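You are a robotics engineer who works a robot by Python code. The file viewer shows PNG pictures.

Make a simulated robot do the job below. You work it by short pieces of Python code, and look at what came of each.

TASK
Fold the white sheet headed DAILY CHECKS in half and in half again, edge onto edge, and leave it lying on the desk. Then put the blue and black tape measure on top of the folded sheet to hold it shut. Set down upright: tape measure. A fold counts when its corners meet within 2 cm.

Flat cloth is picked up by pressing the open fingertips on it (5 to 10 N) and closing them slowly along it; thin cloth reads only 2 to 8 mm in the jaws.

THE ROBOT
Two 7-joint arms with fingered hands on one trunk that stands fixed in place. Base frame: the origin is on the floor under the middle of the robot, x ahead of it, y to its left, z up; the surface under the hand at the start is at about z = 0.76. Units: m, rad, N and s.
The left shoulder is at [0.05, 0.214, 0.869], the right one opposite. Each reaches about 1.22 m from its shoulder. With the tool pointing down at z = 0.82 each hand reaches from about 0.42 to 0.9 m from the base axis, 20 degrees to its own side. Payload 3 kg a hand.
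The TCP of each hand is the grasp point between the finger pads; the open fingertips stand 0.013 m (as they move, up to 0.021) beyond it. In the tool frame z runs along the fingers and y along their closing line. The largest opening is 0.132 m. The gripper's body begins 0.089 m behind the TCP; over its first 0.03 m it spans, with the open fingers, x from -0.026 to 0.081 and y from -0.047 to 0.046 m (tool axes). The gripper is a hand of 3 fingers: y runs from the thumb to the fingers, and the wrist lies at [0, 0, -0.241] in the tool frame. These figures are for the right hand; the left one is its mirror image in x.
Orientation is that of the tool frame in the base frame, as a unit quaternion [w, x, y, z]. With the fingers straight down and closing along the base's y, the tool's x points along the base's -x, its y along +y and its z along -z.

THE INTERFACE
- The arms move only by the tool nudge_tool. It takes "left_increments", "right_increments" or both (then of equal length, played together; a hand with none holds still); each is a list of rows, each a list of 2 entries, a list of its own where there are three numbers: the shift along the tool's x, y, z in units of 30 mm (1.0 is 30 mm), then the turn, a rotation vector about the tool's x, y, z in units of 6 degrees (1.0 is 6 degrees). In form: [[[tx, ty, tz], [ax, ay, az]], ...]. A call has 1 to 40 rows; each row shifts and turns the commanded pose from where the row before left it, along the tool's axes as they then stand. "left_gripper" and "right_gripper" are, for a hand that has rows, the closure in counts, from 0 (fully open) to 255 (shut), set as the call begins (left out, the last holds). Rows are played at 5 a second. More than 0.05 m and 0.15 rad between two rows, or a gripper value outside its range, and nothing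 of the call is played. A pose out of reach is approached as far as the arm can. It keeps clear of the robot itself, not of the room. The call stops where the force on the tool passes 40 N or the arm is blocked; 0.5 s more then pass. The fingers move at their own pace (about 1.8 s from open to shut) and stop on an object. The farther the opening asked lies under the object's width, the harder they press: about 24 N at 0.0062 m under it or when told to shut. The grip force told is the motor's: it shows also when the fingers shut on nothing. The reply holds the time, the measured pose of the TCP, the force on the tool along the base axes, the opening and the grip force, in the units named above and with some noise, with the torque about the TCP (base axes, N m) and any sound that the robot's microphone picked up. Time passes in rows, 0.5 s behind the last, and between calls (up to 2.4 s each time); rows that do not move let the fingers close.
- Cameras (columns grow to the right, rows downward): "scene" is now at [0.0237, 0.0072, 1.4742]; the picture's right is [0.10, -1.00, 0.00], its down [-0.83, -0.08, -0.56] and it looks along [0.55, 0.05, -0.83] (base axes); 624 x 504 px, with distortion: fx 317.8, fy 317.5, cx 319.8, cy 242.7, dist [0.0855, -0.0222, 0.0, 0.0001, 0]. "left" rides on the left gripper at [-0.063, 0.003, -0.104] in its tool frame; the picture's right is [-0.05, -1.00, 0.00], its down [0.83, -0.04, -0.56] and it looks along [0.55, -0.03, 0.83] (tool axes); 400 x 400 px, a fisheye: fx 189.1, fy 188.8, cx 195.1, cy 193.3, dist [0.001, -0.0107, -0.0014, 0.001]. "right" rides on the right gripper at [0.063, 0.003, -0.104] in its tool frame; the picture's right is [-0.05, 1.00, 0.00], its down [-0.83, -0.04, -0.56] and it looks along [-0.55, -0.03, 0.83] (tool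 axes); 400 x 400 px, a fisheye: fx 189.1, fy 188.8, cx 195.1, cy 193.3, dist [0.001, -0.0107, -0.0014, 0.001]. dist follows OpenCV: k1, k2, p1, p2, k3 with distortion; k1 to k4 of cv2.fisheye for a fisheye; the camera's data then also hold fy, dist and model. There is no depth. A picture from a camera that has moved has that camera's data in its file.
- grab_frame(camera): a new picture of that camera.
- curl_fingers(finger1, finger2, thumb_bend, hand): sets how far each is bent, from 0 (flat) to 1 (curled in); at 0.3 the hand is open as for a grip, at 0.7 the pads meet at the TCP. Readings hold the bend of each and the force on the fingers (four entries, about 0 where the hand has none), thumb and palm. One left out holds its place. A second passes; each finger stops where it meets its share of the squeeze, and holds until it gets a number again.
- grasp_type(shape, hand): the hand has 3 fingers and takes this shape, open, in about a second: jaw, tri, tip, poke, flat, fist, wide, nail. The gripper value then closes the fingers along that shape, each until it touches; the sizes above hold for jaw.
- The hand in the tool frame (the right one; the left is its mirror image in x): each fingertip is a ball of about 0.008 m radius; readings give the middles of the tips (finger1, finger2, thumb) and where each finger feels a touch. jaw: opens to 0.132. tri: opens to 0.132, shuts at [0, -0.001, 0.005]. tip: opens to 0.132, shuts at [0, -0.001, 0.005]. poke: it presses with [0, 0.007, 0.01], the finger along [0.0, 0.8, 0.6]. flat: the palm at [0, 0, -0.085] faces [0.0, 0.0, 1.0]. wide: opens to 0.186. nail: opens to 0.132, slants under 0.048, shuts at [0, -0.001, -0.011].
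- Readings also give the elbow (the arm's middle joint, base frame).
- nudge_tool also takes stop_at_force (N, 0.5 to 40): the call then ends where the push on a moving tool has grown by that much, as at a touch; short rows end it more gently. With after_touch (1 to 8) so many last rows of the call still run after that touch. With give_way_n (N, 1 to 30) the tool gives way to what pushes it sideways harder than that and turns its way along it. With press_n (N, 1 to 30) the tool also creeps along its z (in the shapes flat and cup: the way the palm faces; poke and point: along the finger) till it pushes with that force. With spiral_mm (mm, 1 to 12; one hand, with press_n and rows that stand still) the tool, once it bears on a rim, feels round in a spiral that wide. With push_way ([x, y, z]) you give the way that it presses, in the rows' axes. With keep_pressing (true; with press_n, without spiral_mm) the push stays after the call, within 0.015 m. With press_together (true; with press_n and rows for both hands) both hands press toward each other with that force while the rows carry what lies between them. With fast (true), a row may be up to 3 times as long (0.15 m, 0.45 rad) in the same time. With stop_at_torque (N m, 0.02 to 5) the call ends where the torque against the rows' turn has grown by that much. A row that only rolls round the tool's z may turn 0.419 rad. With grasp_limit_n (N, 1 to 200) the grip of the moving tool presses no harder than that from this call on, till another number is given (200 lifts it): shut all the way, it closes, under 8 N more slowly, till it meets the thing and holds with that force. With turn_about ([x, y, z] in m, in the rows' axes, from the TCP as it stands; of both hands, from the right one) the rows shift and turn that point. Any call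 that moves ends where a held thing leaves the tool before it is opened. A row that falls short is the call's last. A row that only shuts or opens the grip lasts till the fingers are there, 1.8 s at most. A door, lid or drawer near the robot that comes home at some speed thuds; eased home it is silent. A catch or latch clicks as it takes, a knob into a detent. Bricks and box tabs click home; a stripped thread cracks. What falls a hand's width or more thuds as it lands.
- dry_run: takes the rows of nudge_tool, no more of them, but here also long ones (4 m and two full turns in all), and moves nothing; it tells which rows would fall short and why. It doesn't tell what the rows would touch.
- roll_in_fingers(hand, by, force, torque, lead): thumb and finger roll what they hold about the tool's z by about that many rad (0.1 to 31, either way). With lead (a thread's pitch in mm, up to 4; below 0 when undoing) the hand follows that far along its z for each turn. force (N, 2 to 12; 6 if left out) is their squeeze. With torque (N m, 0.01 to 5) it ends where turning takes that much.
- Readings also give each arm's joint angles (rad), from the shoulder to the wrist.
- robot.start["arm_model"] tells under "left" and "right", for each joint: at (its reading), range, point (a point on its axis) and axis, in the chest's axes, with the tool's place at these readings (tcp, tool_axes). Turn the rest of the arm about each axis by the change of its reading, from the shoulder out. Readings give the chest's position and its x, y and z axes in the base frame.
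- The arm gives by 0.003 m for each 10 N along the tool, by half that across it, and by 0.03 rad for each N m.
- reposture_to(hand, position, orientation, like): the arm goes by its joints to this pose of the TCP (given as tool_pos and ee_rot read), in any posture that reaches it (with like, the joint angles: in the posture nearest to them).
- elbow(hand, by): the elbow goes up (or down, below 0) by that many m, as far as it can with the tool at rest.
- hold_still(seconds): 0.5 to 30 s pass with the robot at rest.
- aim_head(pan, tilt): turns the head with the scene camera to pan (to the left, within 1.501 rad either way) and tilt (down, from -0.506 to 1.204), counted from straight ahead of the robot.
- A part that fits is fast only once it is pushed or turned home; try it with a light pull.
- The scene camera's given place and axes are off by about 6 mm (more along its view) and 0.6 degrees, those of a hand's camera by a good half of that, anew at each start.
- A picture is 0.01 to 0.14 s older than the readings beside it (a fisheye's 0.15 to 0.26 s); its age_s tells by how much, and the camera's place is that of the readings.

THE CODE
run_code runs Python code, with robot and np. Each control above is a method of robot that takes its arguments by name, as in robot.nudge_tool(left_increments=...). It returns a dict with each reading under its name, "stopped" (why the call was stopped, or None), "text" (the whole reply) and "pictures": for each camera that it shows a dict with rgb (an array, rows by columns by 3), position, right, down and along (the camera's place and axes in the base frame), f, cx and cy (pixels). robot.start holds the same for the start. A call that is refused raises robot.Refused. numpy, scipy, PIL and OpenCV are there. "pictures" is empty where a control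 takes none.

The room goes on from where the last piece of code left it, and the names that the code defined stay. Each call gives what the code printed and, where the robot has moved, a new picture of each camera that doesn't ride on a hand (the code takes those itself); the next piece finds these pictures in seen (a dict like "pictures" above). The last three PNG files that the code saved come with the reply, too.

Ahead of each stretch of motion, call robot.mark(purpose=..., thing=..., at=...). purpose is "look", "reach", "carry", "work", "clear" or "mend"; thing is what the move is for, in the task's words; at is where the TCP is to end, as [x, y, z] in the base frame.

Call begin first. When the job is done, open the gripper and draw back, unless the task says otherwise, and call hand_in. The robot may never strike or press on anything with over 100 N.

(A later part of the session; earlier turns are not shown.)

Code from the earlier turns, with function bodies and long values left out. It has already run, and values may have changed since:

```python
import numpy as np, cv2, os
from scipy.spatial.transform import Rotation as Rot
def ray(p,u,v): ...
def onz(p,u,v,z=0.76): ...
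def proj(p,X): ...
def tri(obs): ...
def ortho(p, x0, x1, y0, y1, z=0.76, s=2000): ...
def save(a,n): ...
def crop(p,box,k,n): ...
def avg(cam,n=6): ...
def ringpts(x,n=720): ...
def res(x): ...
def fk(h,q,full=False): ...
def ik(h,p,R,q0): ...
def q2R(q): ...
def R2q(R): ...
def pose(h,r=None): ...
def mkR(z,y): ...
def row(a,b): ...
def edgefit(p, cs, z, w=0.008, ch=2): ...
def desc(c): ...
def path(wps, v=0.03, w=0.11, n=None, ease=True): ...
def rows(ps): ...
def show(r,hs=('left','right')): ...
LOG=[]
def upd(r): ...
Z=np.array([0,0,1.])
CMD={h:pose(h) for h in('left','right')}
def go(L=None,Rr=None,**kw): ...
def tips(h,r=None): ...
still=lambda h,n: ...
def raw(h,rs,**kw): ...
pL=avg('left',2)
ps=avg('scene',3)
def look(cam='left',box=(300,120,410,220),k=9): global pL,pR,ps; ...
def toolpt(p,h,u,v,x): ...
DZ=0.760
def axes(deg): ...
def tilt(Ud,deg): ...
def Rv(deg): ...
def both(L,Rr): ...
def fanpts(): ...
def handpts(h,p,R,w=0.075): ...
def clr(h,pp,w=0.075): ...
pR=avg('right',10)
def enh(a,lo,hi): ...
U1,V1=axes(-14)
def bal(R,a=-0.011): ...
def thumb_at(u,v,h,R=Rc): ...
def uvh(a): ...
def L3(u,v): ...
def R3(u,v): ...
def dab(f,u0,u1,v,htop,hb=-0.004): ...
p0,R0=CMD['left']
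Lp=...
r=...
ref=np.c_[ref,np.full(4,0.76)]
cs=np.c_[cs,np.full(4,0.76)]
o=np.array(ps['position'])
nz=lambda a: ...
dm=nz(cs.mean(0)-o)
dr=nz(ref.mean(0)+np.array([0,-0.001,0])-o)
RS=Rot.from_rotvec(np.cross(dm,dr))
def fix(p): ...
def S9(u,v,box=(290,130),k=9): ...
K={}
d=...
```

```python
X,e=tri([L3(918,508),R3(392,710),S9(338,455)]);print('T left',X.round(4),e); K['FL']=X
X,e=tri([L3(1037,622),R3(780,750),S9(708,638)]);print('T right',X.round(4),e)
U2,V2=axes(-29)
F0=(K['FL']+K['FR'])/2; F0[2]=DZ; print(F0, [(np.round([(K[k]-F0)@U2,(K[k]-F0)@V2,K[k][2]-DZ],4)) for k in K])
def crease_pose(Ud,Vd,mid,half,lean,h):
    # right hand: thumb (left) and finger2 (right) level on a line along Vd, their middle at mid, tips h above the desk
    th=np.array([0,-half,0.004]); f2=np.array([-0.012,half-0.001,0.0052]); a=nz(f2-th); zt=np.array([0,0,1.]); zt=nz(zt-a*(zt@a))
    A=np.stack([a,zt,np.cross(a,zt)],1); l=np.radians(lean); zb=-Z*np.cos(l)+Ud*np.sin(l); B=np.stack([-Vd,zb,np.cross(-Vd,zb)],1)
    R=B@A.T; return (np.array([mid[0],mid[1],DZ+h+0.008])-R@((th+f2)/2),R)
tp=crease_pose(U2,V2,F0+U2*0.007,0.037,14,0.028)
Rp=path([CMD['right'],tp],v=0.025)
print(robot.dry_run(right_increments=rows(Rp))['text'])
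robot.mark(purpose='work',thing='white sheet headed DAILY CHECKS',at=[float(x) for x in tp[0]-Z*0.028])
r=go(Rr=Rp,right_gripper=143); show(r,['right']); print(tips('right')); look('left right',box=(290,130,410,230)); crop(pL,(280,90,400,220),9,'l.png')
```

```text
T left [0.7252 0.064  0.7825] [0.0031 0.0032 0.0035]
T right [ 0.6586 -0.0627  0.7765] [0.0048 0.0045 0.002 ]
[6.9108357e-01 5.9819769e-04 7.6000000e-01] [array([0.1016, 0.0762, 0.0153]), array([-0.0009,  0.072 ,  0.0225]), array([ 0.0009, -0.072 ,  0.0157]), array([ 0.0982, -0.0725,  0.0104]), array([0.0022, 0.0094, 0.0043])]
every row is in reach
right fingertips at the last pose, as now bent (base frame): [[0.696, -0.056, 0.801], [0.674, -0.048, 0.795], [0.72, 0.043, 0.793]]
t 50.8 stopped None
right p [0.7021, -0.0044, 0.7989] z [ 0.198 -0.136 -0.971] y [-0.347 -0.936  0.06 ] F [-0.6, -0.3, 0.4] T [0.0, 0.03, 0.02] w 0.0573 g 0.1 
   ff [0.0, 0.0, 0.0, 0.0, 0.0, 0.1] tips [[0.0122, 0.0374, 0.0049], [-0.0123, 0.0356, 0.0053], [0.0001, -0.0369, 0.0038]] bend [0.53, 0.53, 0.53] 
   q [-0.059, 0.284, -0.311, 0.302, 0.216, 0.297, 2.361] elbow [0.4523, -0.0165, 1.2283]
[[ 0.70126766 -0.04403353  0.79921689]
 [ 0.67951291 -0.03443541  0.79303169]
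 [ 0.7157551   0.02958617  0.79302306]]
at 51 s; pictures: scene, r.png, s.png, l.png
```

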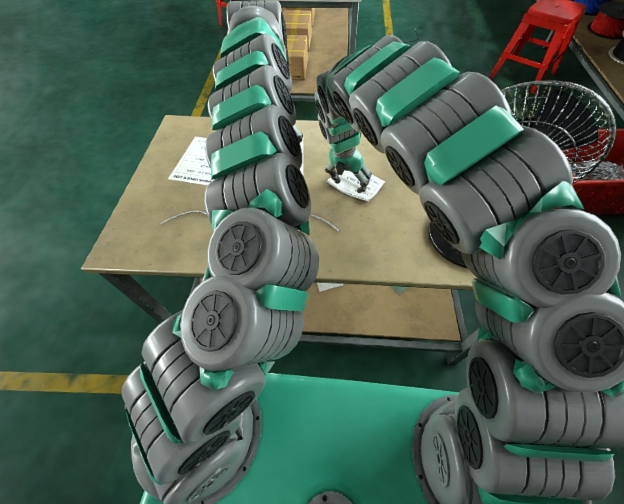

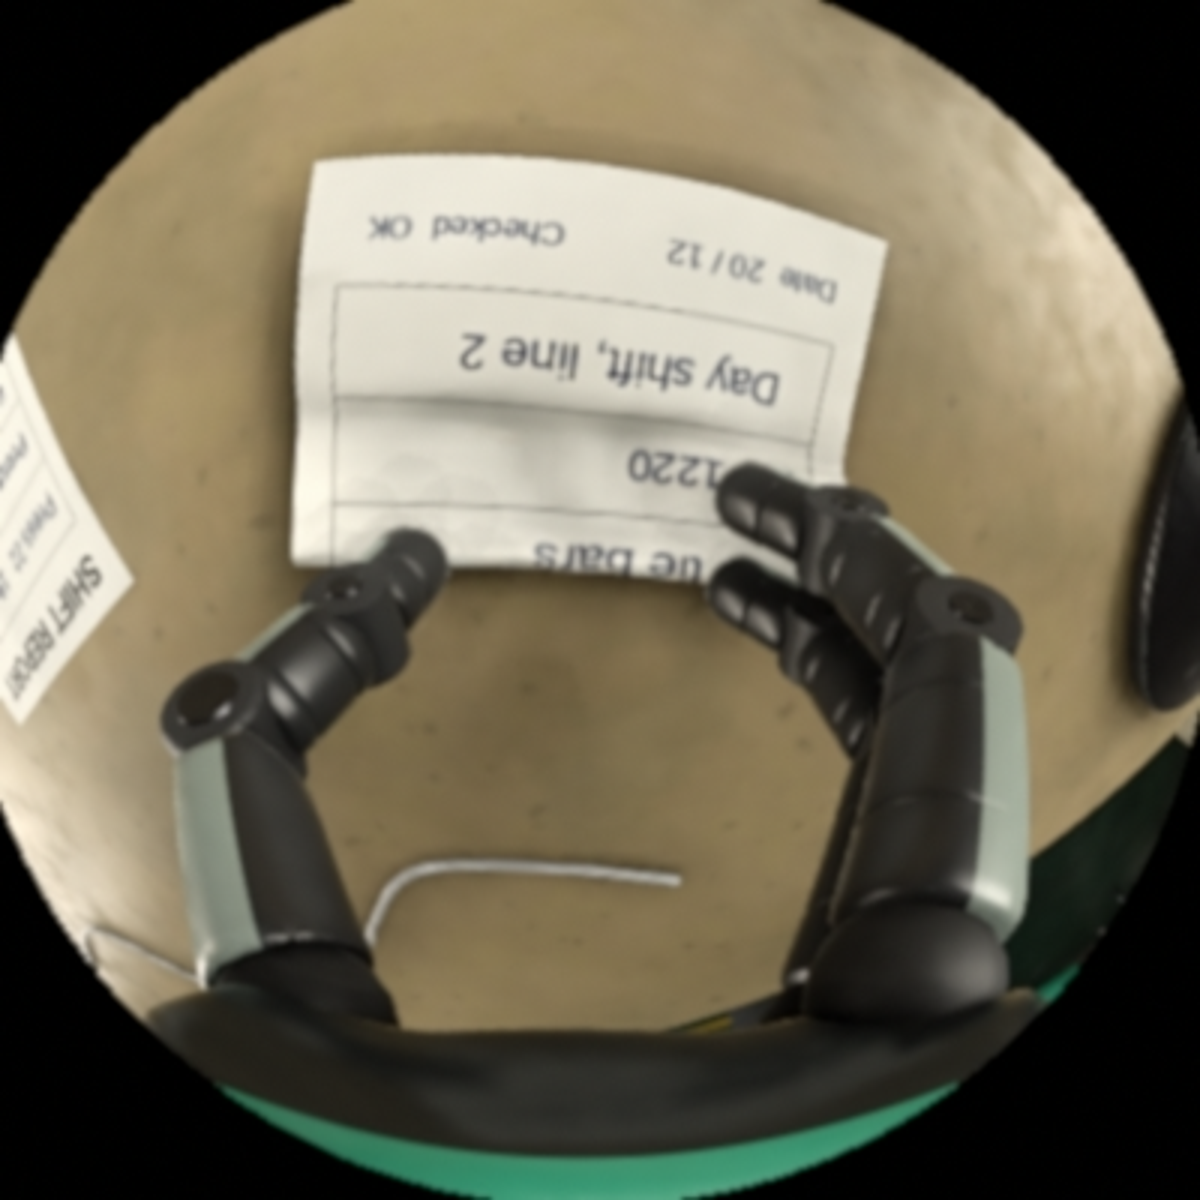

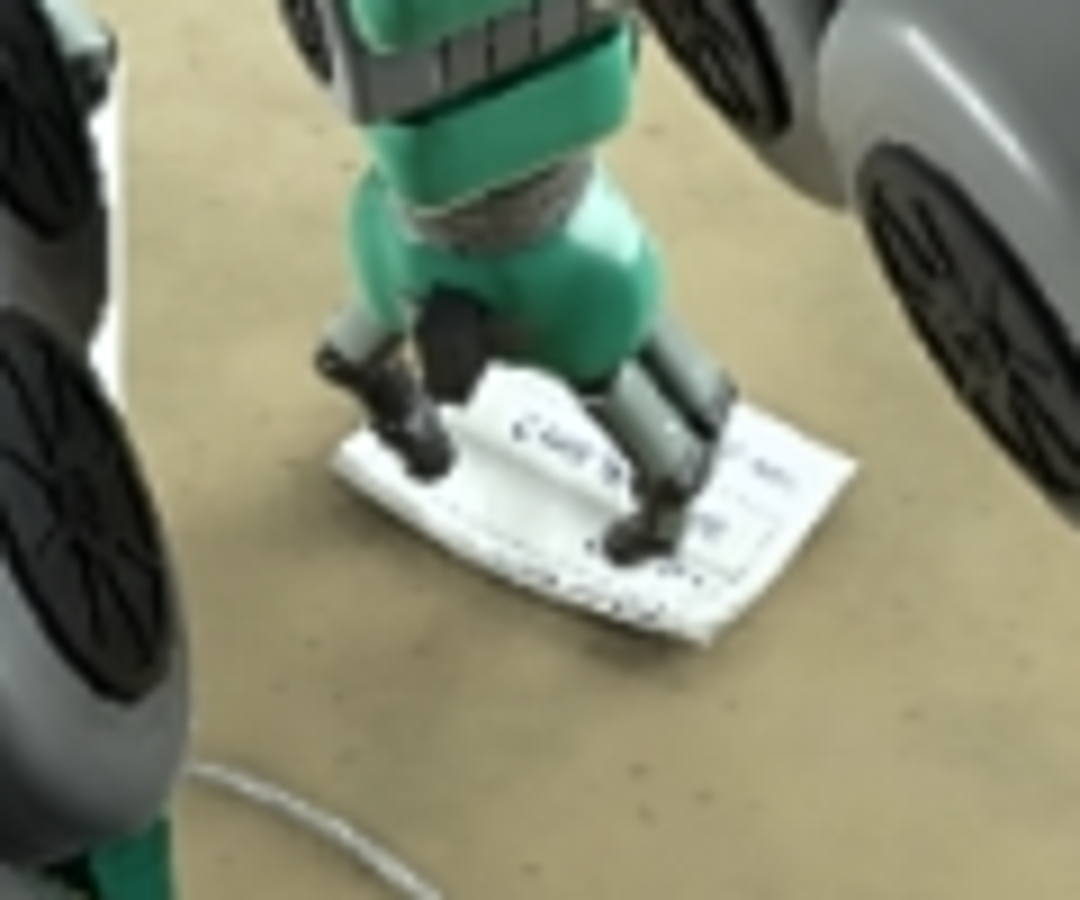

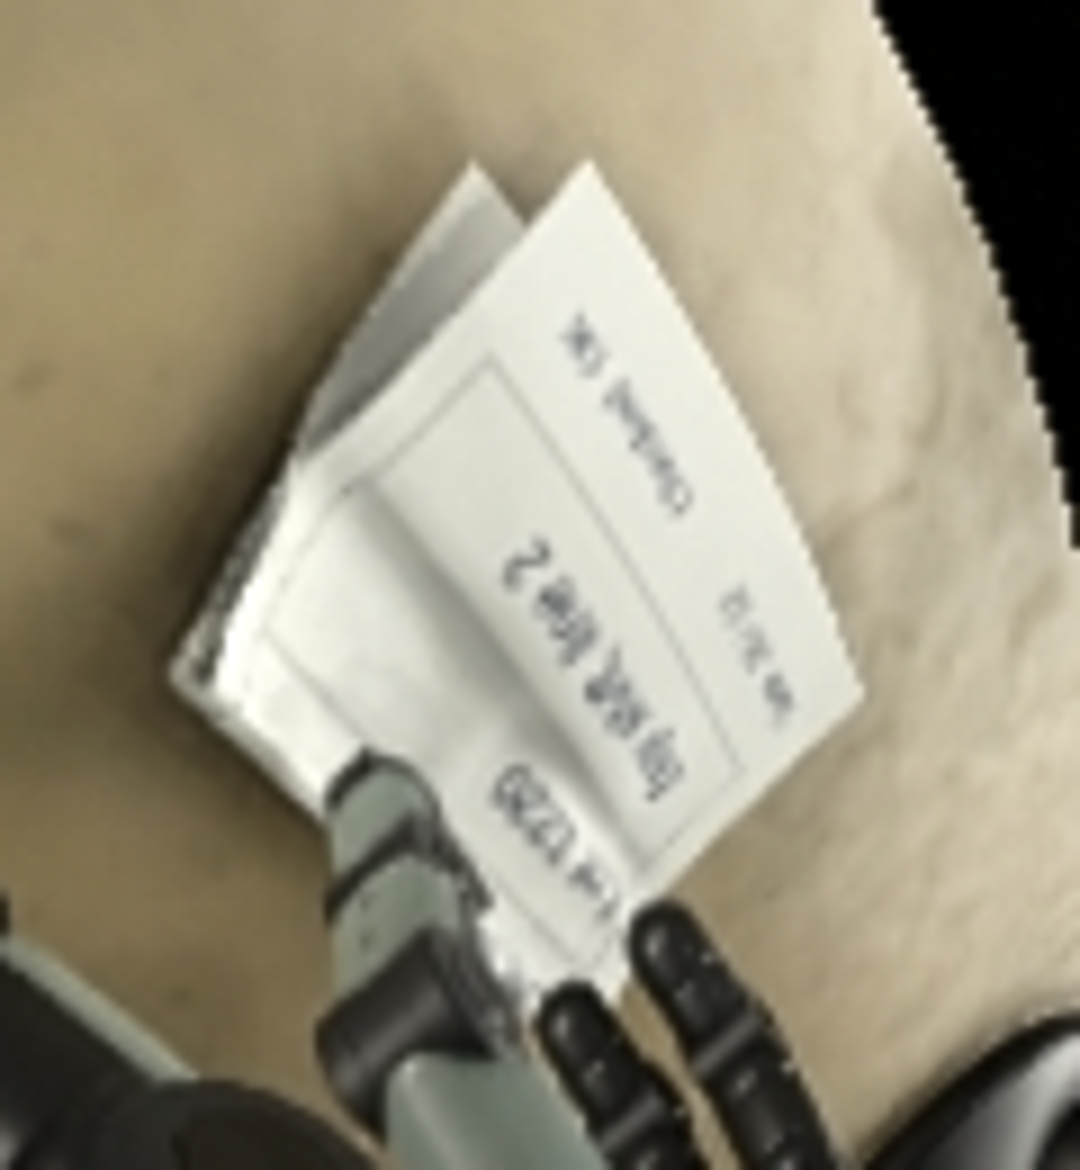

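```python
def camat(p,h,l):
    P1,R1_=pose(h); P2,R2_=pose(h,l); D=R2_@R1_.T; q=dict(p); q['position']=P2+D@(np.array(p['position'])-P1)
    for k in('right','down','along'): q[k]=D@np.array(p[k])
    return q
pRo=camat(pR,'right',[l for l in LOG if abs(l.get('t',0)-49.2)<0.05][0])
O3=lambda u,v:(pRo,u/3-.5,v/3-.5)
L9=lambda u,v:(pL,280+u/9-.5,90+v/9-.5)
def uv2(a): return np.round([(a-F0)@U2,(a-F0)@V2,a[2]-DZ],4)
for nm,obs in dict(TL=[R3(315,161),O3(398,411),L9(588,158)],TR=[R3(888,241),S9(860,463),L9(866,690)],fl=[R3(333,504),O3(423,663),L9(262,628)],k=[R3(335,397),O3(425,597),L9(365,482)],cl=[R3(338,287),O3(427,531),L9(490,352)],cr=[R3(834,347),L9(745,768)],FL=[R3(291,562),L9(222,708),S9(335,457)],s=[R3(545,555),O3(575,700),S9(500,558)],z=[R3(638,466),O3(652,653),L9(510,780)]).items():
    X,e=tri(obs);print(nm,uv2(X),e)
print([uv2(t) for t in tips('right')]); print(proj(pR,tips('right'))*3+1); print((proj(pL,tips('right'))-[280,90]+.5)*9); print((proj(fix(ps),tips('right'))-[290,130]+.5)*9)
for uv in[(450,567),(600,577),(700,586)]: print([uv2(onz(*R3(*uv),z)) for z in(0.765,0.775)])
```

```text
TL [0.1021 0.0771 0.0191] [0.0024 0.0011 0.002 ]
TR [ 0.1023 -0.0732  0.0094] [0.0028 0.0011 0.0026]
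fl [0.0126 0.0671 0.0138] [0.0009 0.0021 0.0017]
k [0.0401 0.0678 0.0117] [0.001  0.0022 0.0014]
cl [0.0679 0.0675 0.0163] [0.0013 0.0025 0.0017]
cr [ 0.0697 -0.0672 -0.0017] [0.0004 0.0004]
FL [-0.0012  0.0737  0.0216] [0.0038 0.0028 0.004 ]
s [-0.0003  0.0086  0.0067] [0.0018 0.0012 0.002 ]
z [ 0.0265 -0.0126  0.002 ] [0.0002 0.0035 0.0036]
[array([ 0.0305, -0.0341,  0.0392]), array([ 0.0069, -0.0363,  0.033 ]), array([0.0075, 0.0373, 0.033 ])]
[[759.43204843 484.25648277]
 [741.36996144 578.25236762]
 [426.27759584 550.05930093]]
[[ 689.2611212   958.94638067]
 [ 585.67670352 1040.75350432]
 [ 408.53828456  833.70345357]]
[[663.18869766 481.80040607]
 [629.04323359 542.28741063]
 [439.19847159 448.58898718]]
[array([-0.0059,  0.0367,  0.005 ]), array([-0.0024,  0.035 ,  0.015 ])]
[array([-0.0053, -0.0055,  0.005 ]), array([-0.0019, -0.0045,  0.015 ])]
[array([-0.0056, -0.0347,  0.005 ]), array([-0.0021, -0.0317,  0.015 ])]
at 51 s; pictures: none, as the robot has not moved
```

```python
CMD['right']=pose('right'); CMD['left']=pose('left')
cp=lambda u,h,half=0.037,v=0:crease_pose(U2,V2,F0+U2*u+V2*v,half,14,h)
pp=[CMD['right'],cp(0.006,0.020),cp(0.005,0.015),cp(0.0035,0.012),cp(0.0015,0.009),cp(-0.0005,0.006),cp(-0.002,0.003),cp(-0.003,0.000),cp(-0.0035,-0.002),cp(-0.0035,-0.003)]
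r=go(Rr=pp); show(r,['right']); print([uv2(t) for t in tips('right')]); look('left right',box=(290,130,410,230)); crop(pL,(280,90,400,220),9,'l.png')
```

```text
t 52.6 stopped None
right p [0.6923, 0.0014, 0.7758] z [ 0.209 -0.131 -0.969] y [-0.347 -0.936  0.052] F [0.0, 0.7, 10.0] T [0.29, -0.11, 0.01] w 0.0573 g 0.2 
   ff [0.0, 0.5, 0.0, 0.1, 7.9, 0.0] tips [[0.0122, 0.0374, 0.0049], [-0.0116, 0.0368, 0.006], [0.0001, -0.0369, 0.0038]] bend [0.53, 0.53, 0.52] 
   q [-0.075, 0.288, -0.319, 0.318, 0.232, 0.269, 2.377] elbow [0.4496, -0.0099, 1.2159]
[array([ 0.0192, -0.0338,  0.0159]), array([-0.0034, -0.037 ,  0.0091]), array([-0.0038,  0.0377,  0.0102])]
at 53 s; pictures: scene, r.png, s.png, l.png
```

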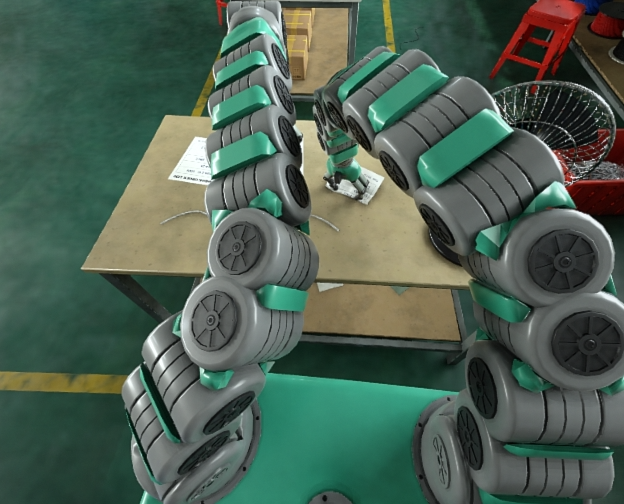

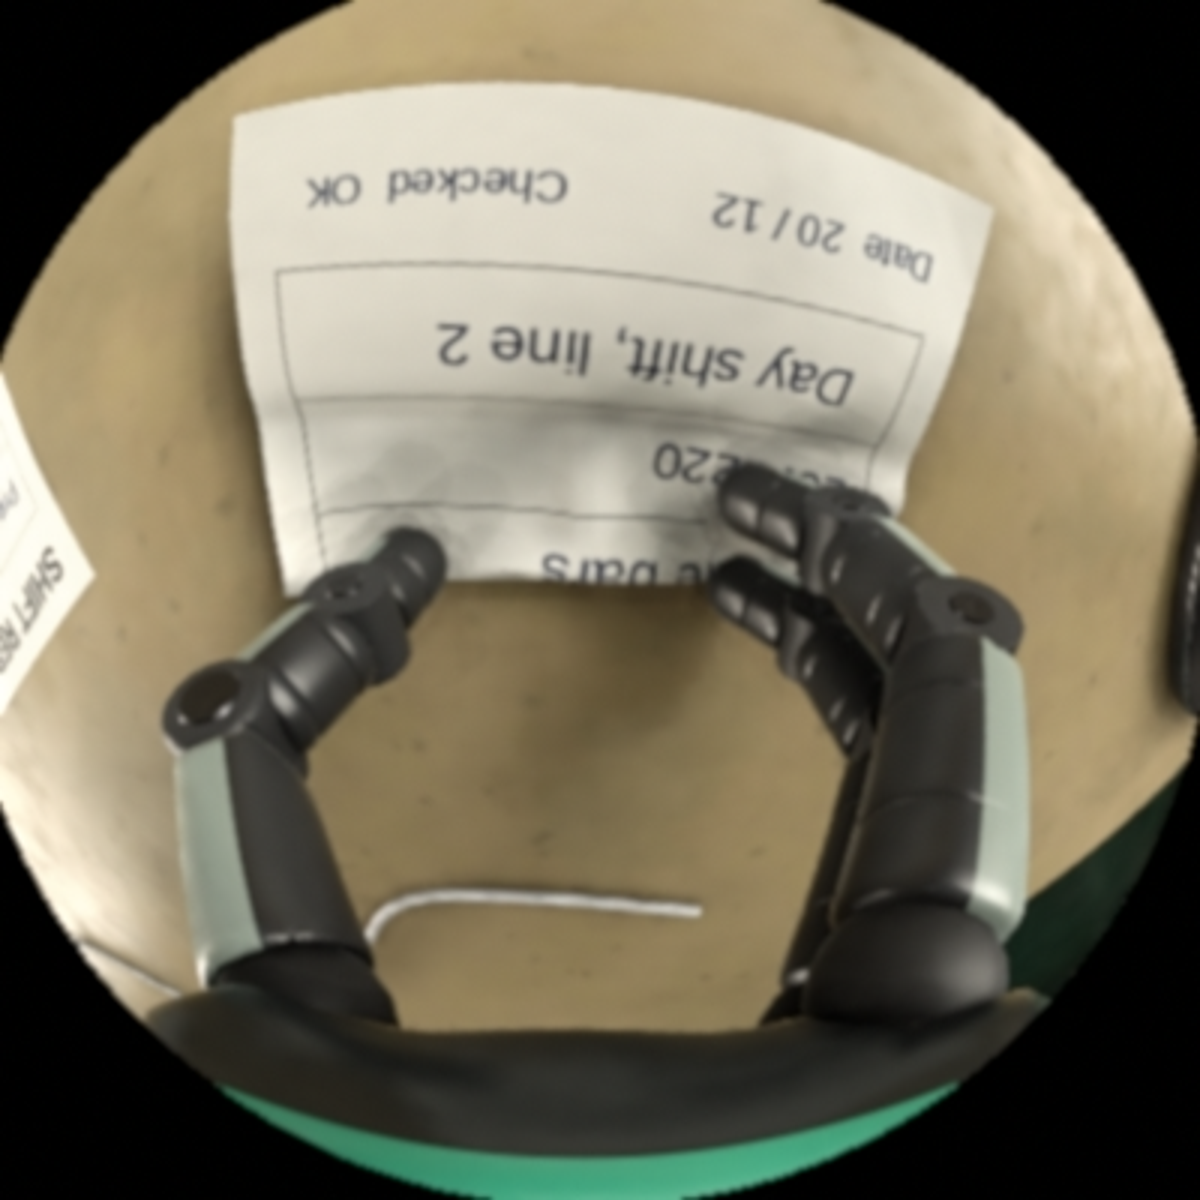

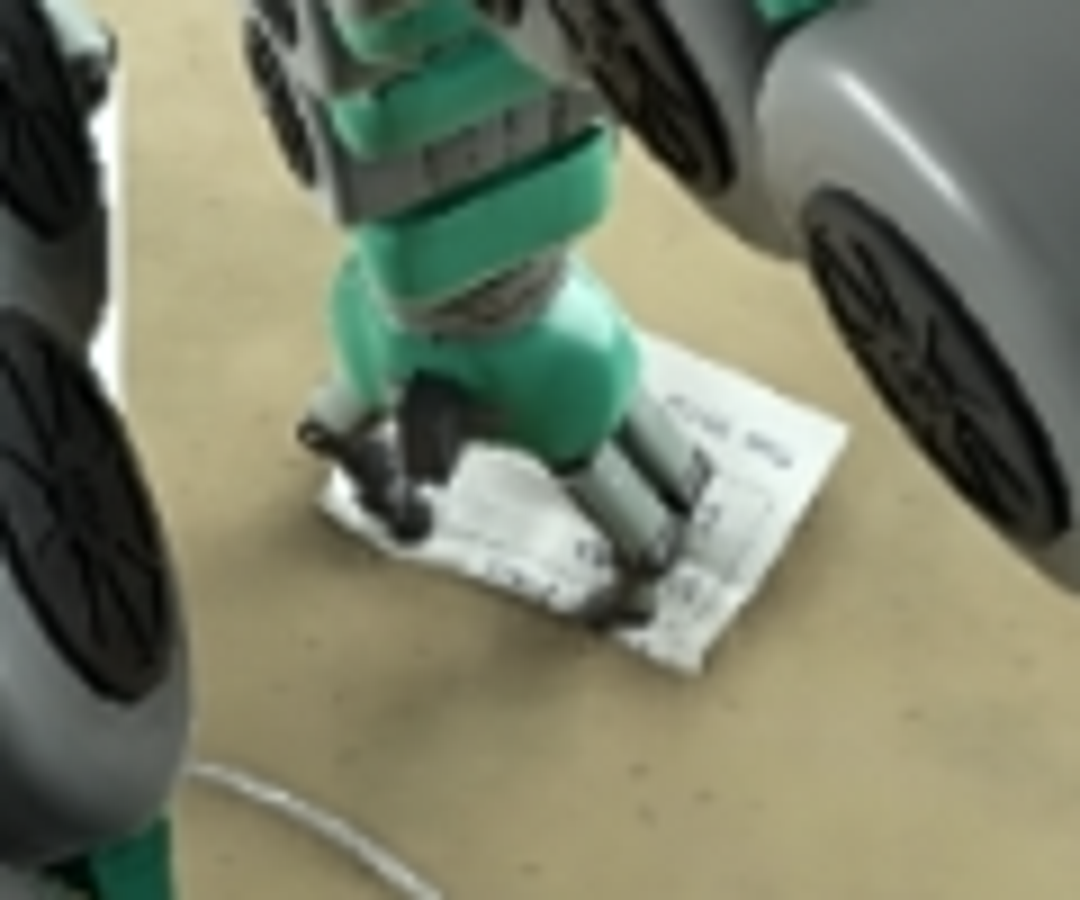

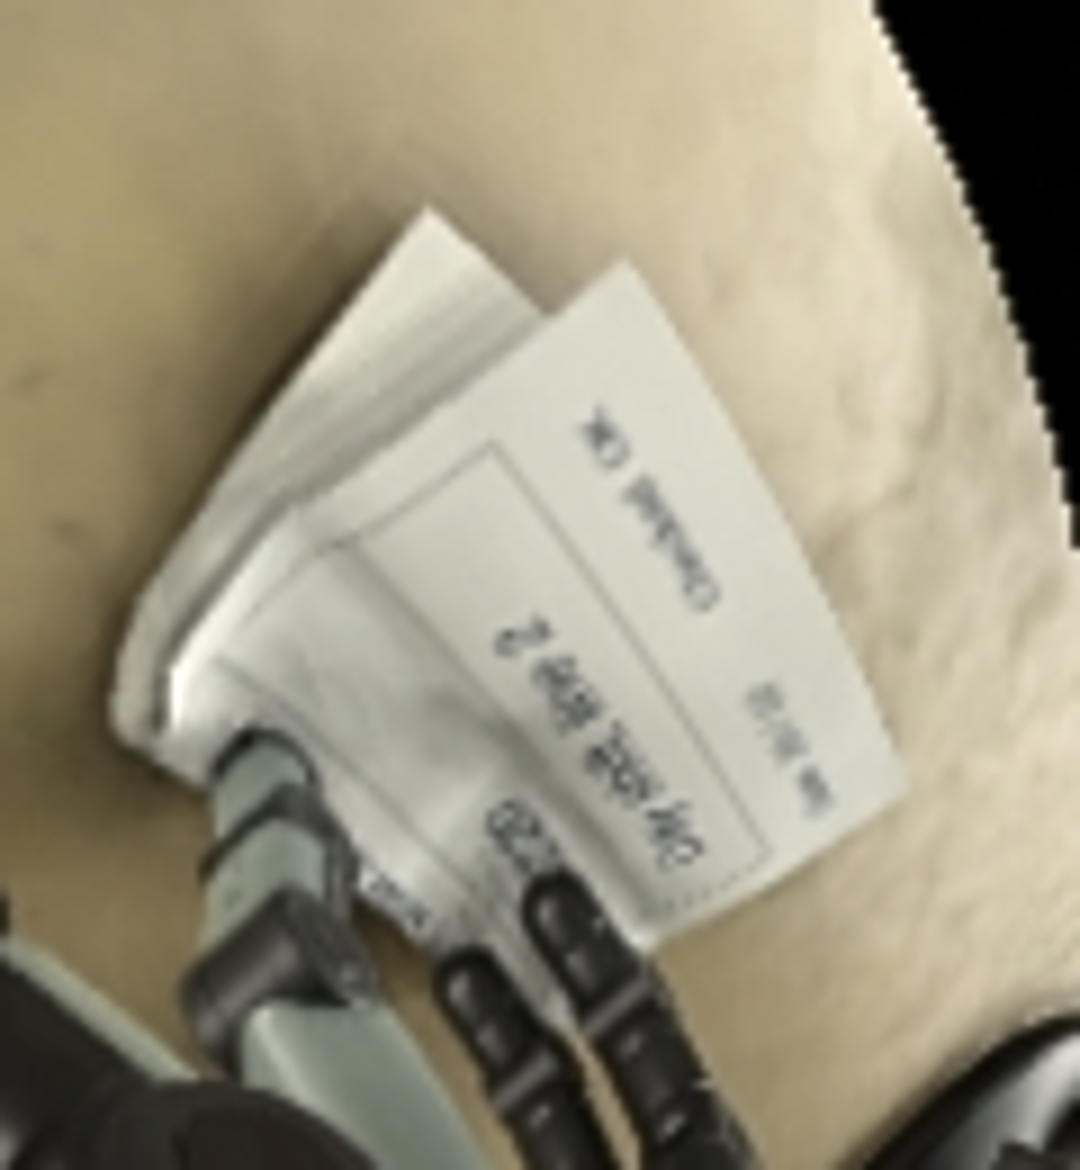

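```python
def onplane(o,n,P_):
    p,u,v=o; d=ray(p,u,v); c=np.array(p['position']); return c+d*((P_-c)@n)/(d@n)
Q={}
for nm,obs in dict(TL=[R3(235,118),L9(628,257)],TR=[R3(994,210),S9(850,430),L9(907,783)],fl=[R3(322,515),L9(222,657)],k=[R3(300,398),L9(335,545)],cl=[R3(277,271),L9(495,440)],cr=[R3(924,335),L9(770,857)]).items():
    X,e=tri(obs);Q[nm]=X;print(nm,uv2(X),e)
for v in(0.074,0.078):
    print(v,[uv2(onplane(L9(*q),V2,F0+V2*v)) for q in[(628,257),(430,205),(135,610),(110,700),(125,745),(155,750),(170,725),(170,670),(295,500)]])
```

```text
TL [0.0887 0.078  0.039 ] [0.0018 0.0018]
TR [ 0.0916 -0.0712  0.033 ] [0.0036 0.0009 0.003 ]
fl [0.0054 0.0652 0.0073] [0.001 0.001]
k [0.0313 0.0679 0.0136] [0.001 0.001]
cl [0.0577 0.0684 0.0276] [0.0009 0.0009]
cr [ 0.0615 -0.0689  0.0163] [0.0014 0.0014]
0.074 [array([0.0892, 0.074 , 0.0335]), array([ 0.0845,  0.074 , -0.0102]), array([ 0.0025,  0.074 , -0.0056]), array([-0.0101,  0.074 ,  0.0042]), array([-0.0129,  0.074 ,  0.014 ]), array([-0.0101,  0.074 ,  0.0198]), array([-0.006 ,  0.074 ,  0.0187]), array([-0.0003,  0.074 ,  0.0105]), array([0.0313, 0.074 , 0.0077])]
0.078 [array([0.0871, 0.078 , 0.038 ]), array([ 0.0826,  0.078 , -0.0046]), array([ 0.0026,  0.078 , -0.0001]), array([-0.0097,  0.078 ,  0.0094]), array([-0.0124,  0.078 ,  0.0189]), array([-0.0097,  0.078 ,  0.0246]), array([-0.0057,  0.078 ,  0.0235]), array([-0.0002,  0.078 ,  0.0155]), array([0.0307, 0.078 , 0.0128])]
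at 53 s; pictures: none, as the robot has not moved
```

```python
def rock(P_,a): return (P_[0],P_[1]@Rot.from_rotvec([a,0,0]).as_matrix())
b=CMD['right']
robot.mark(purpose='work',thing='white sheet headed DAILY CHECKS',at=[float(x) for x in cp(-0.003,0,0.062)[0]])
r=go(Rr=[b,rock(b,0.03),rock(b,0.03)]); show(r,['right'])
r=go(Rr=[CMD['right'],cp(-0.003,0.006),cp(-0.001,0.018),cp(0.001,0.028,0.045)]); 
pA=avg('right',2)
r=go(Rr=[CMD['right'],cp(0.002,0.028,0.062),cp(0.002,0.026,0.062)],right_gripper=46); show(r,['right']); print([uv2(t) for t in tips('right')])
look('left right',box=(290,130,410,230)); crop(pL,(280,90,400,220),9,'l.png')
```

```text
t 53.9 stopped None
right p [0.6916, 0.0012, 0.7774] z [ 0.22  -0.106 -0.97 ] y [-0.335 -0.942  0.027] F [1.2, -1.3, 12.2] T [-0.18, 0.12, 0.05] w 0.0584 g 0.0 
   ff [0.1, 7.6, 0.0, 0.1, 2.3, 0.1] tips [[0.0122, 0.0374, 0.0049], [-0.0122, 0.0355, 0.0043], [-0.0005, -0.0395, 0.0035]] bend [0.53, 0.53, 0.52] 
   q [-0.093, 0.284, -0.302, 0.33, 0.25, 0.253, 2.334] elbow [0.4508, -0.0135, 1.2204]
t 55.9 stopped None
right p [0.6973, -0.0029, 0.8017] z [ 0.21  -0.122 -0.97 ] y [-0.398 -0.917  0.029] F [0.5, -0.2, 0.3] T [0.01, 0.0, -0.01] w 0.1015 g 0.1 
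   ff [0.0, 0.0, 0.1, 0.0, 0.0, 0.1] tips [[0.0124, 0.0605, 0.0053], [-0.0126, 0.0609, 0.0062], [0.0007, -0.0636, 0.0044]] bend [0.38, 0.38, 0.39] 
   q [-0.07, 0.278, -0.309, 0.314, 0.243, 0.283, 2.402] elbow [0.4468, -0.0153, 1.2324]
[array([ 0.0262, -0.059 ,  0.0413]), array([ 0.0024, -0.0619,  0.0344]), array([0.0027, 0.0633, 0.0357])]
at 56 s; pictures: scene, r.png, s.png, l.png
```

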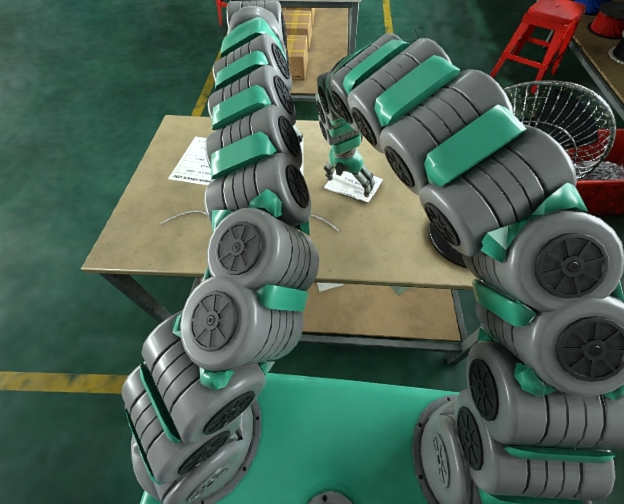

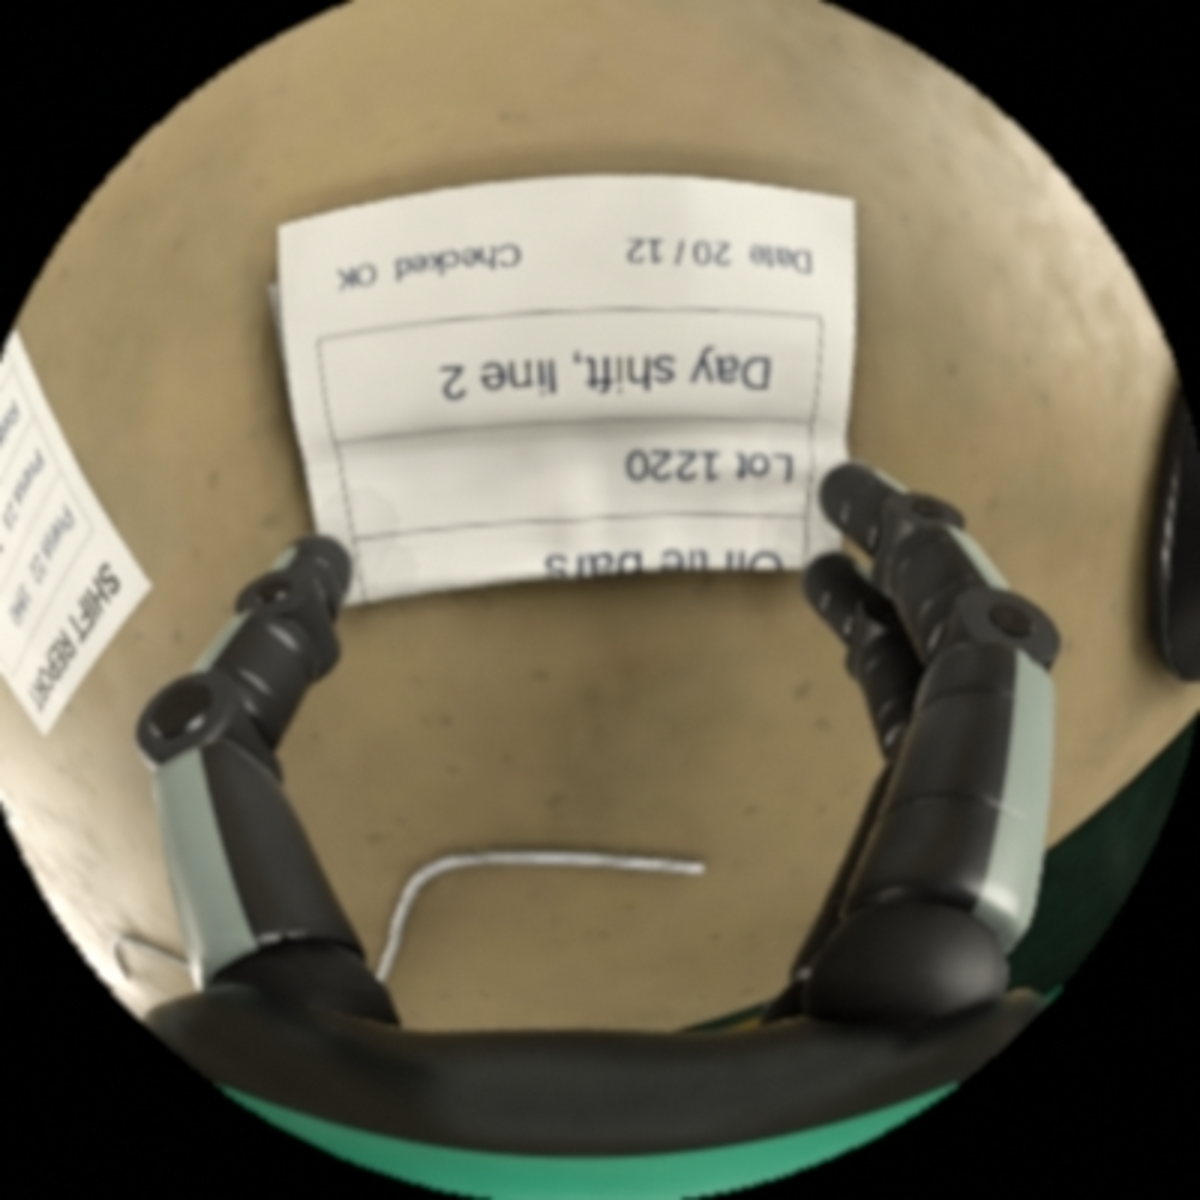

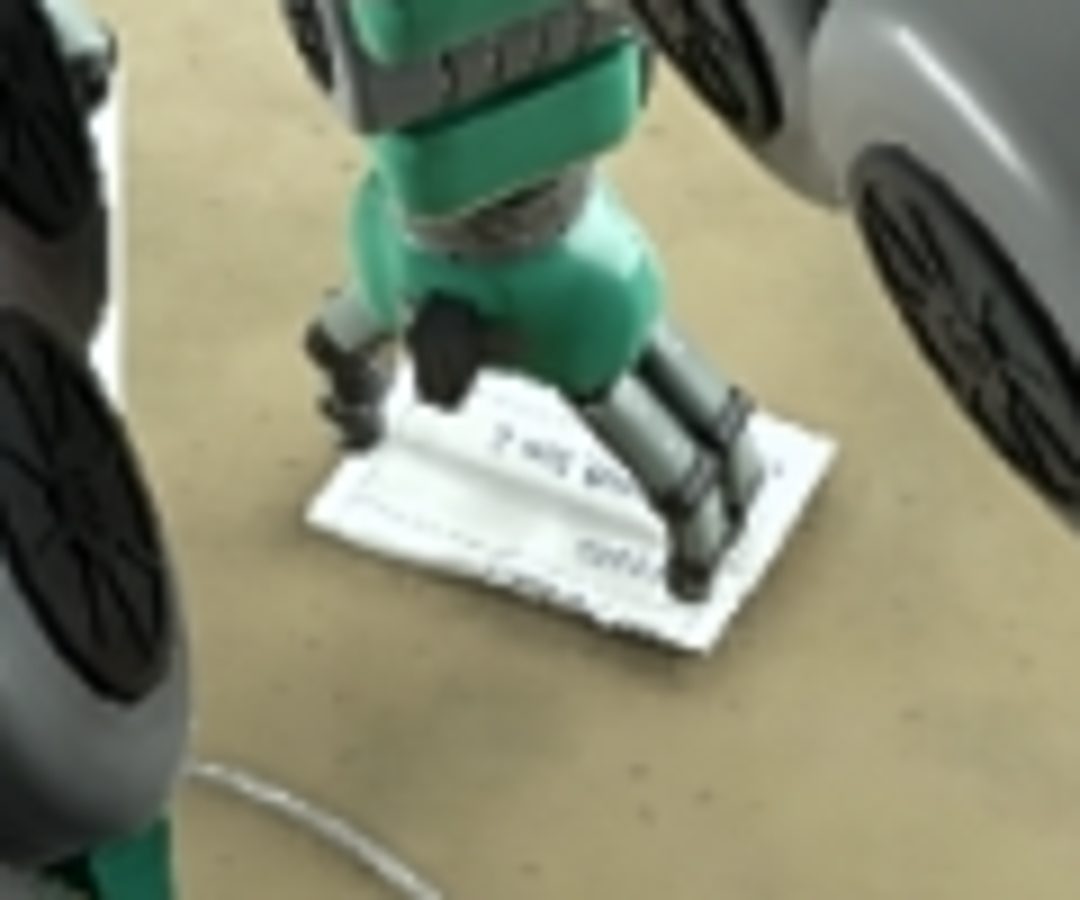

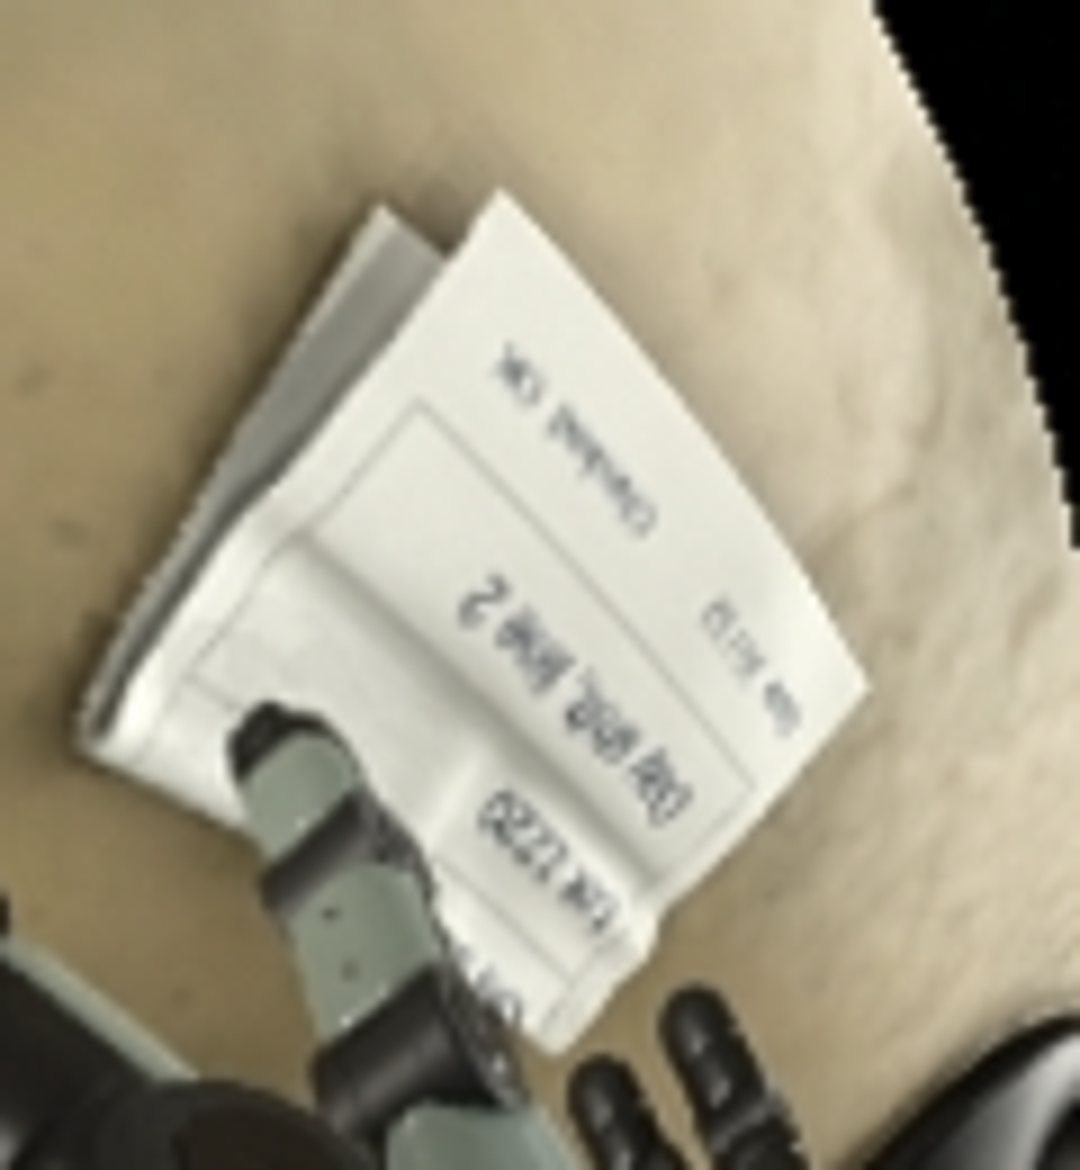

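```python
Q={}
for nm,obs in dict(TL=[R3(279,226),L9(500,187)],BL=[R3(270,284),L9(382,203)],TR=[R3(855,200),S9(840,443),L9(872,688)],fl=[R3(356,540),L9(190,678)],k=[R3(337,441),L9(297,535)],cl=[R3(319,339),L9(419,400)],cr=[R3(822,319),L9(754,786)],FL=[L9(78,743),S9(303,520)],FR=[L9(555,1053),S9(708,655)],z=[R3(637,466),L9(500,815)]).items():
    X,e=tri(obs);Q[nm]=X;print(nm,uv2(X),e)
print('BL on desk by right cam',uv2(onz(*R3(270,284),0.761)),'by left',uv2(onz(*L9(382,203),0.761)))
for uv in[(350,605),(450,590),(600,577),(700,571),(800,570)]: print([uv2(onz(*R3(*uv),z)) for z in(0.763,0.770)])
```

```text
TL [0.0878 0.0854 0.0167] [0.002 0.002]
BL [0.074  0.093  0.0067] [0.0014 0.0014]
TR [ 0.1014 -0.065   0.0153] [0.0027 0.0009 0.0024]
fl [-0.0001  0.0665  0.0061] [0.0008 0.0008]
k [0.0279 0.0701 0.0079] [0.0002 0.0002]
cl [0.0557 0.0726 0.0138] [0.0008 0.0008]
cr [ 0.0679 -0.0618  0.0068] [0.0005 0.0005]
FL [-0.0192  0.0727  0.0023] [0.0009 0.0009]
FR [ 0.001  -0.0721  0.0064] [0.0007 0.0007]
z [ 0.0222 -0.0132  0.0013] [0.0004 0.0004]
BL on desk by right cam [0.0767 0.0967 0.001 ] by left [0.0744 0.0892 0.001 ]
[array([-0.0227,  0.0717,  0.003 ]), array([-0.0197,  0.0687,  0.01  ])]
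[array([-0.0163,  0.0391,  0.003 ]), array([-0.0136,  0.0375,  0.01  ])]
[array([-0.0105, -0.0047,  0.003 ]), array([-0.0081, -0.0043,  0.01  ])]
[array([-0.0075, -0.0337,  0.003 ]), array([-0.0052, -0.032 ,  0.01  ])]
[array([-0.0057, -0.0651,  0.003 ]), array([-0.0035, -0.062 ,  0.01  ])]
at 56 s; pictures: none, as the robot has not moved
```

```python
CMD['right']=pose('right')
U3,V3=axes(-22); F1=F0+U2*(-0.0115)
def cp2(uL,uR,h,half=0.0625,v=0.001):
    a=np.degrees(np.arctan2(uR-uL,2*half)); Ud,Vd=axes(-22+a)
    return crease_pose(Ud,Vd,F1+U3*(uL+uR)/2+V3*v,half,14,h)
robot.mark(purpose='mend',thing='white sheet headed DAILY CHECKS',at=[float(x) for x in cp2(0.012,0.018,0)[0]])
pp=path([CMD['right'],cp2(0.024,0.018,0.014),cp2(0.024,0.018,0.004)],n=5)+[cp2(0.024,0.018,0.001),cp2(0.024,0.018,-0.001)]
r=go(Rr=pp); show(r,['right']); print([uv2(t) for t in tips('right')])
look('left right',box=(290,130,410,230)); crop(pL,(280,90,400,220),9,'l.png')
```

```text
t 57.7 stopped None
right p [0.7054, -0.0019, 0.7762] z [ 0.22  -0.102 -0.97 ] y [-0.334 -0.942  0.023] F [0.3, -0.6, 6.6] T [0.23, -0.04, 0.02] w 0.1082 g 0.0 
   ff [0.0, 1.1, 0.0, 0.1, 4.4, 0.0] tips [[0.0117, 0.0617, 0.0047], [-0.012, 0.0629, 0.0041], [0.0005, -0.0624, 0.0039]] bend [0.37, 0.37, 0.37] 
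   q [-0.065, 0.293, -0.305, 0.314, 0.232, 0.262, 2.339] elbow [0.4625, -0.0204, 1.2172]
[array([ 0.0362, -0.0541,  0.0159]), array([ 0.0136, -0.0592,  0.0108]), array([0.0049, 0.0664, 0.0111])]
at 58 s; pictures: scene, r.png, s.png, l.png
```

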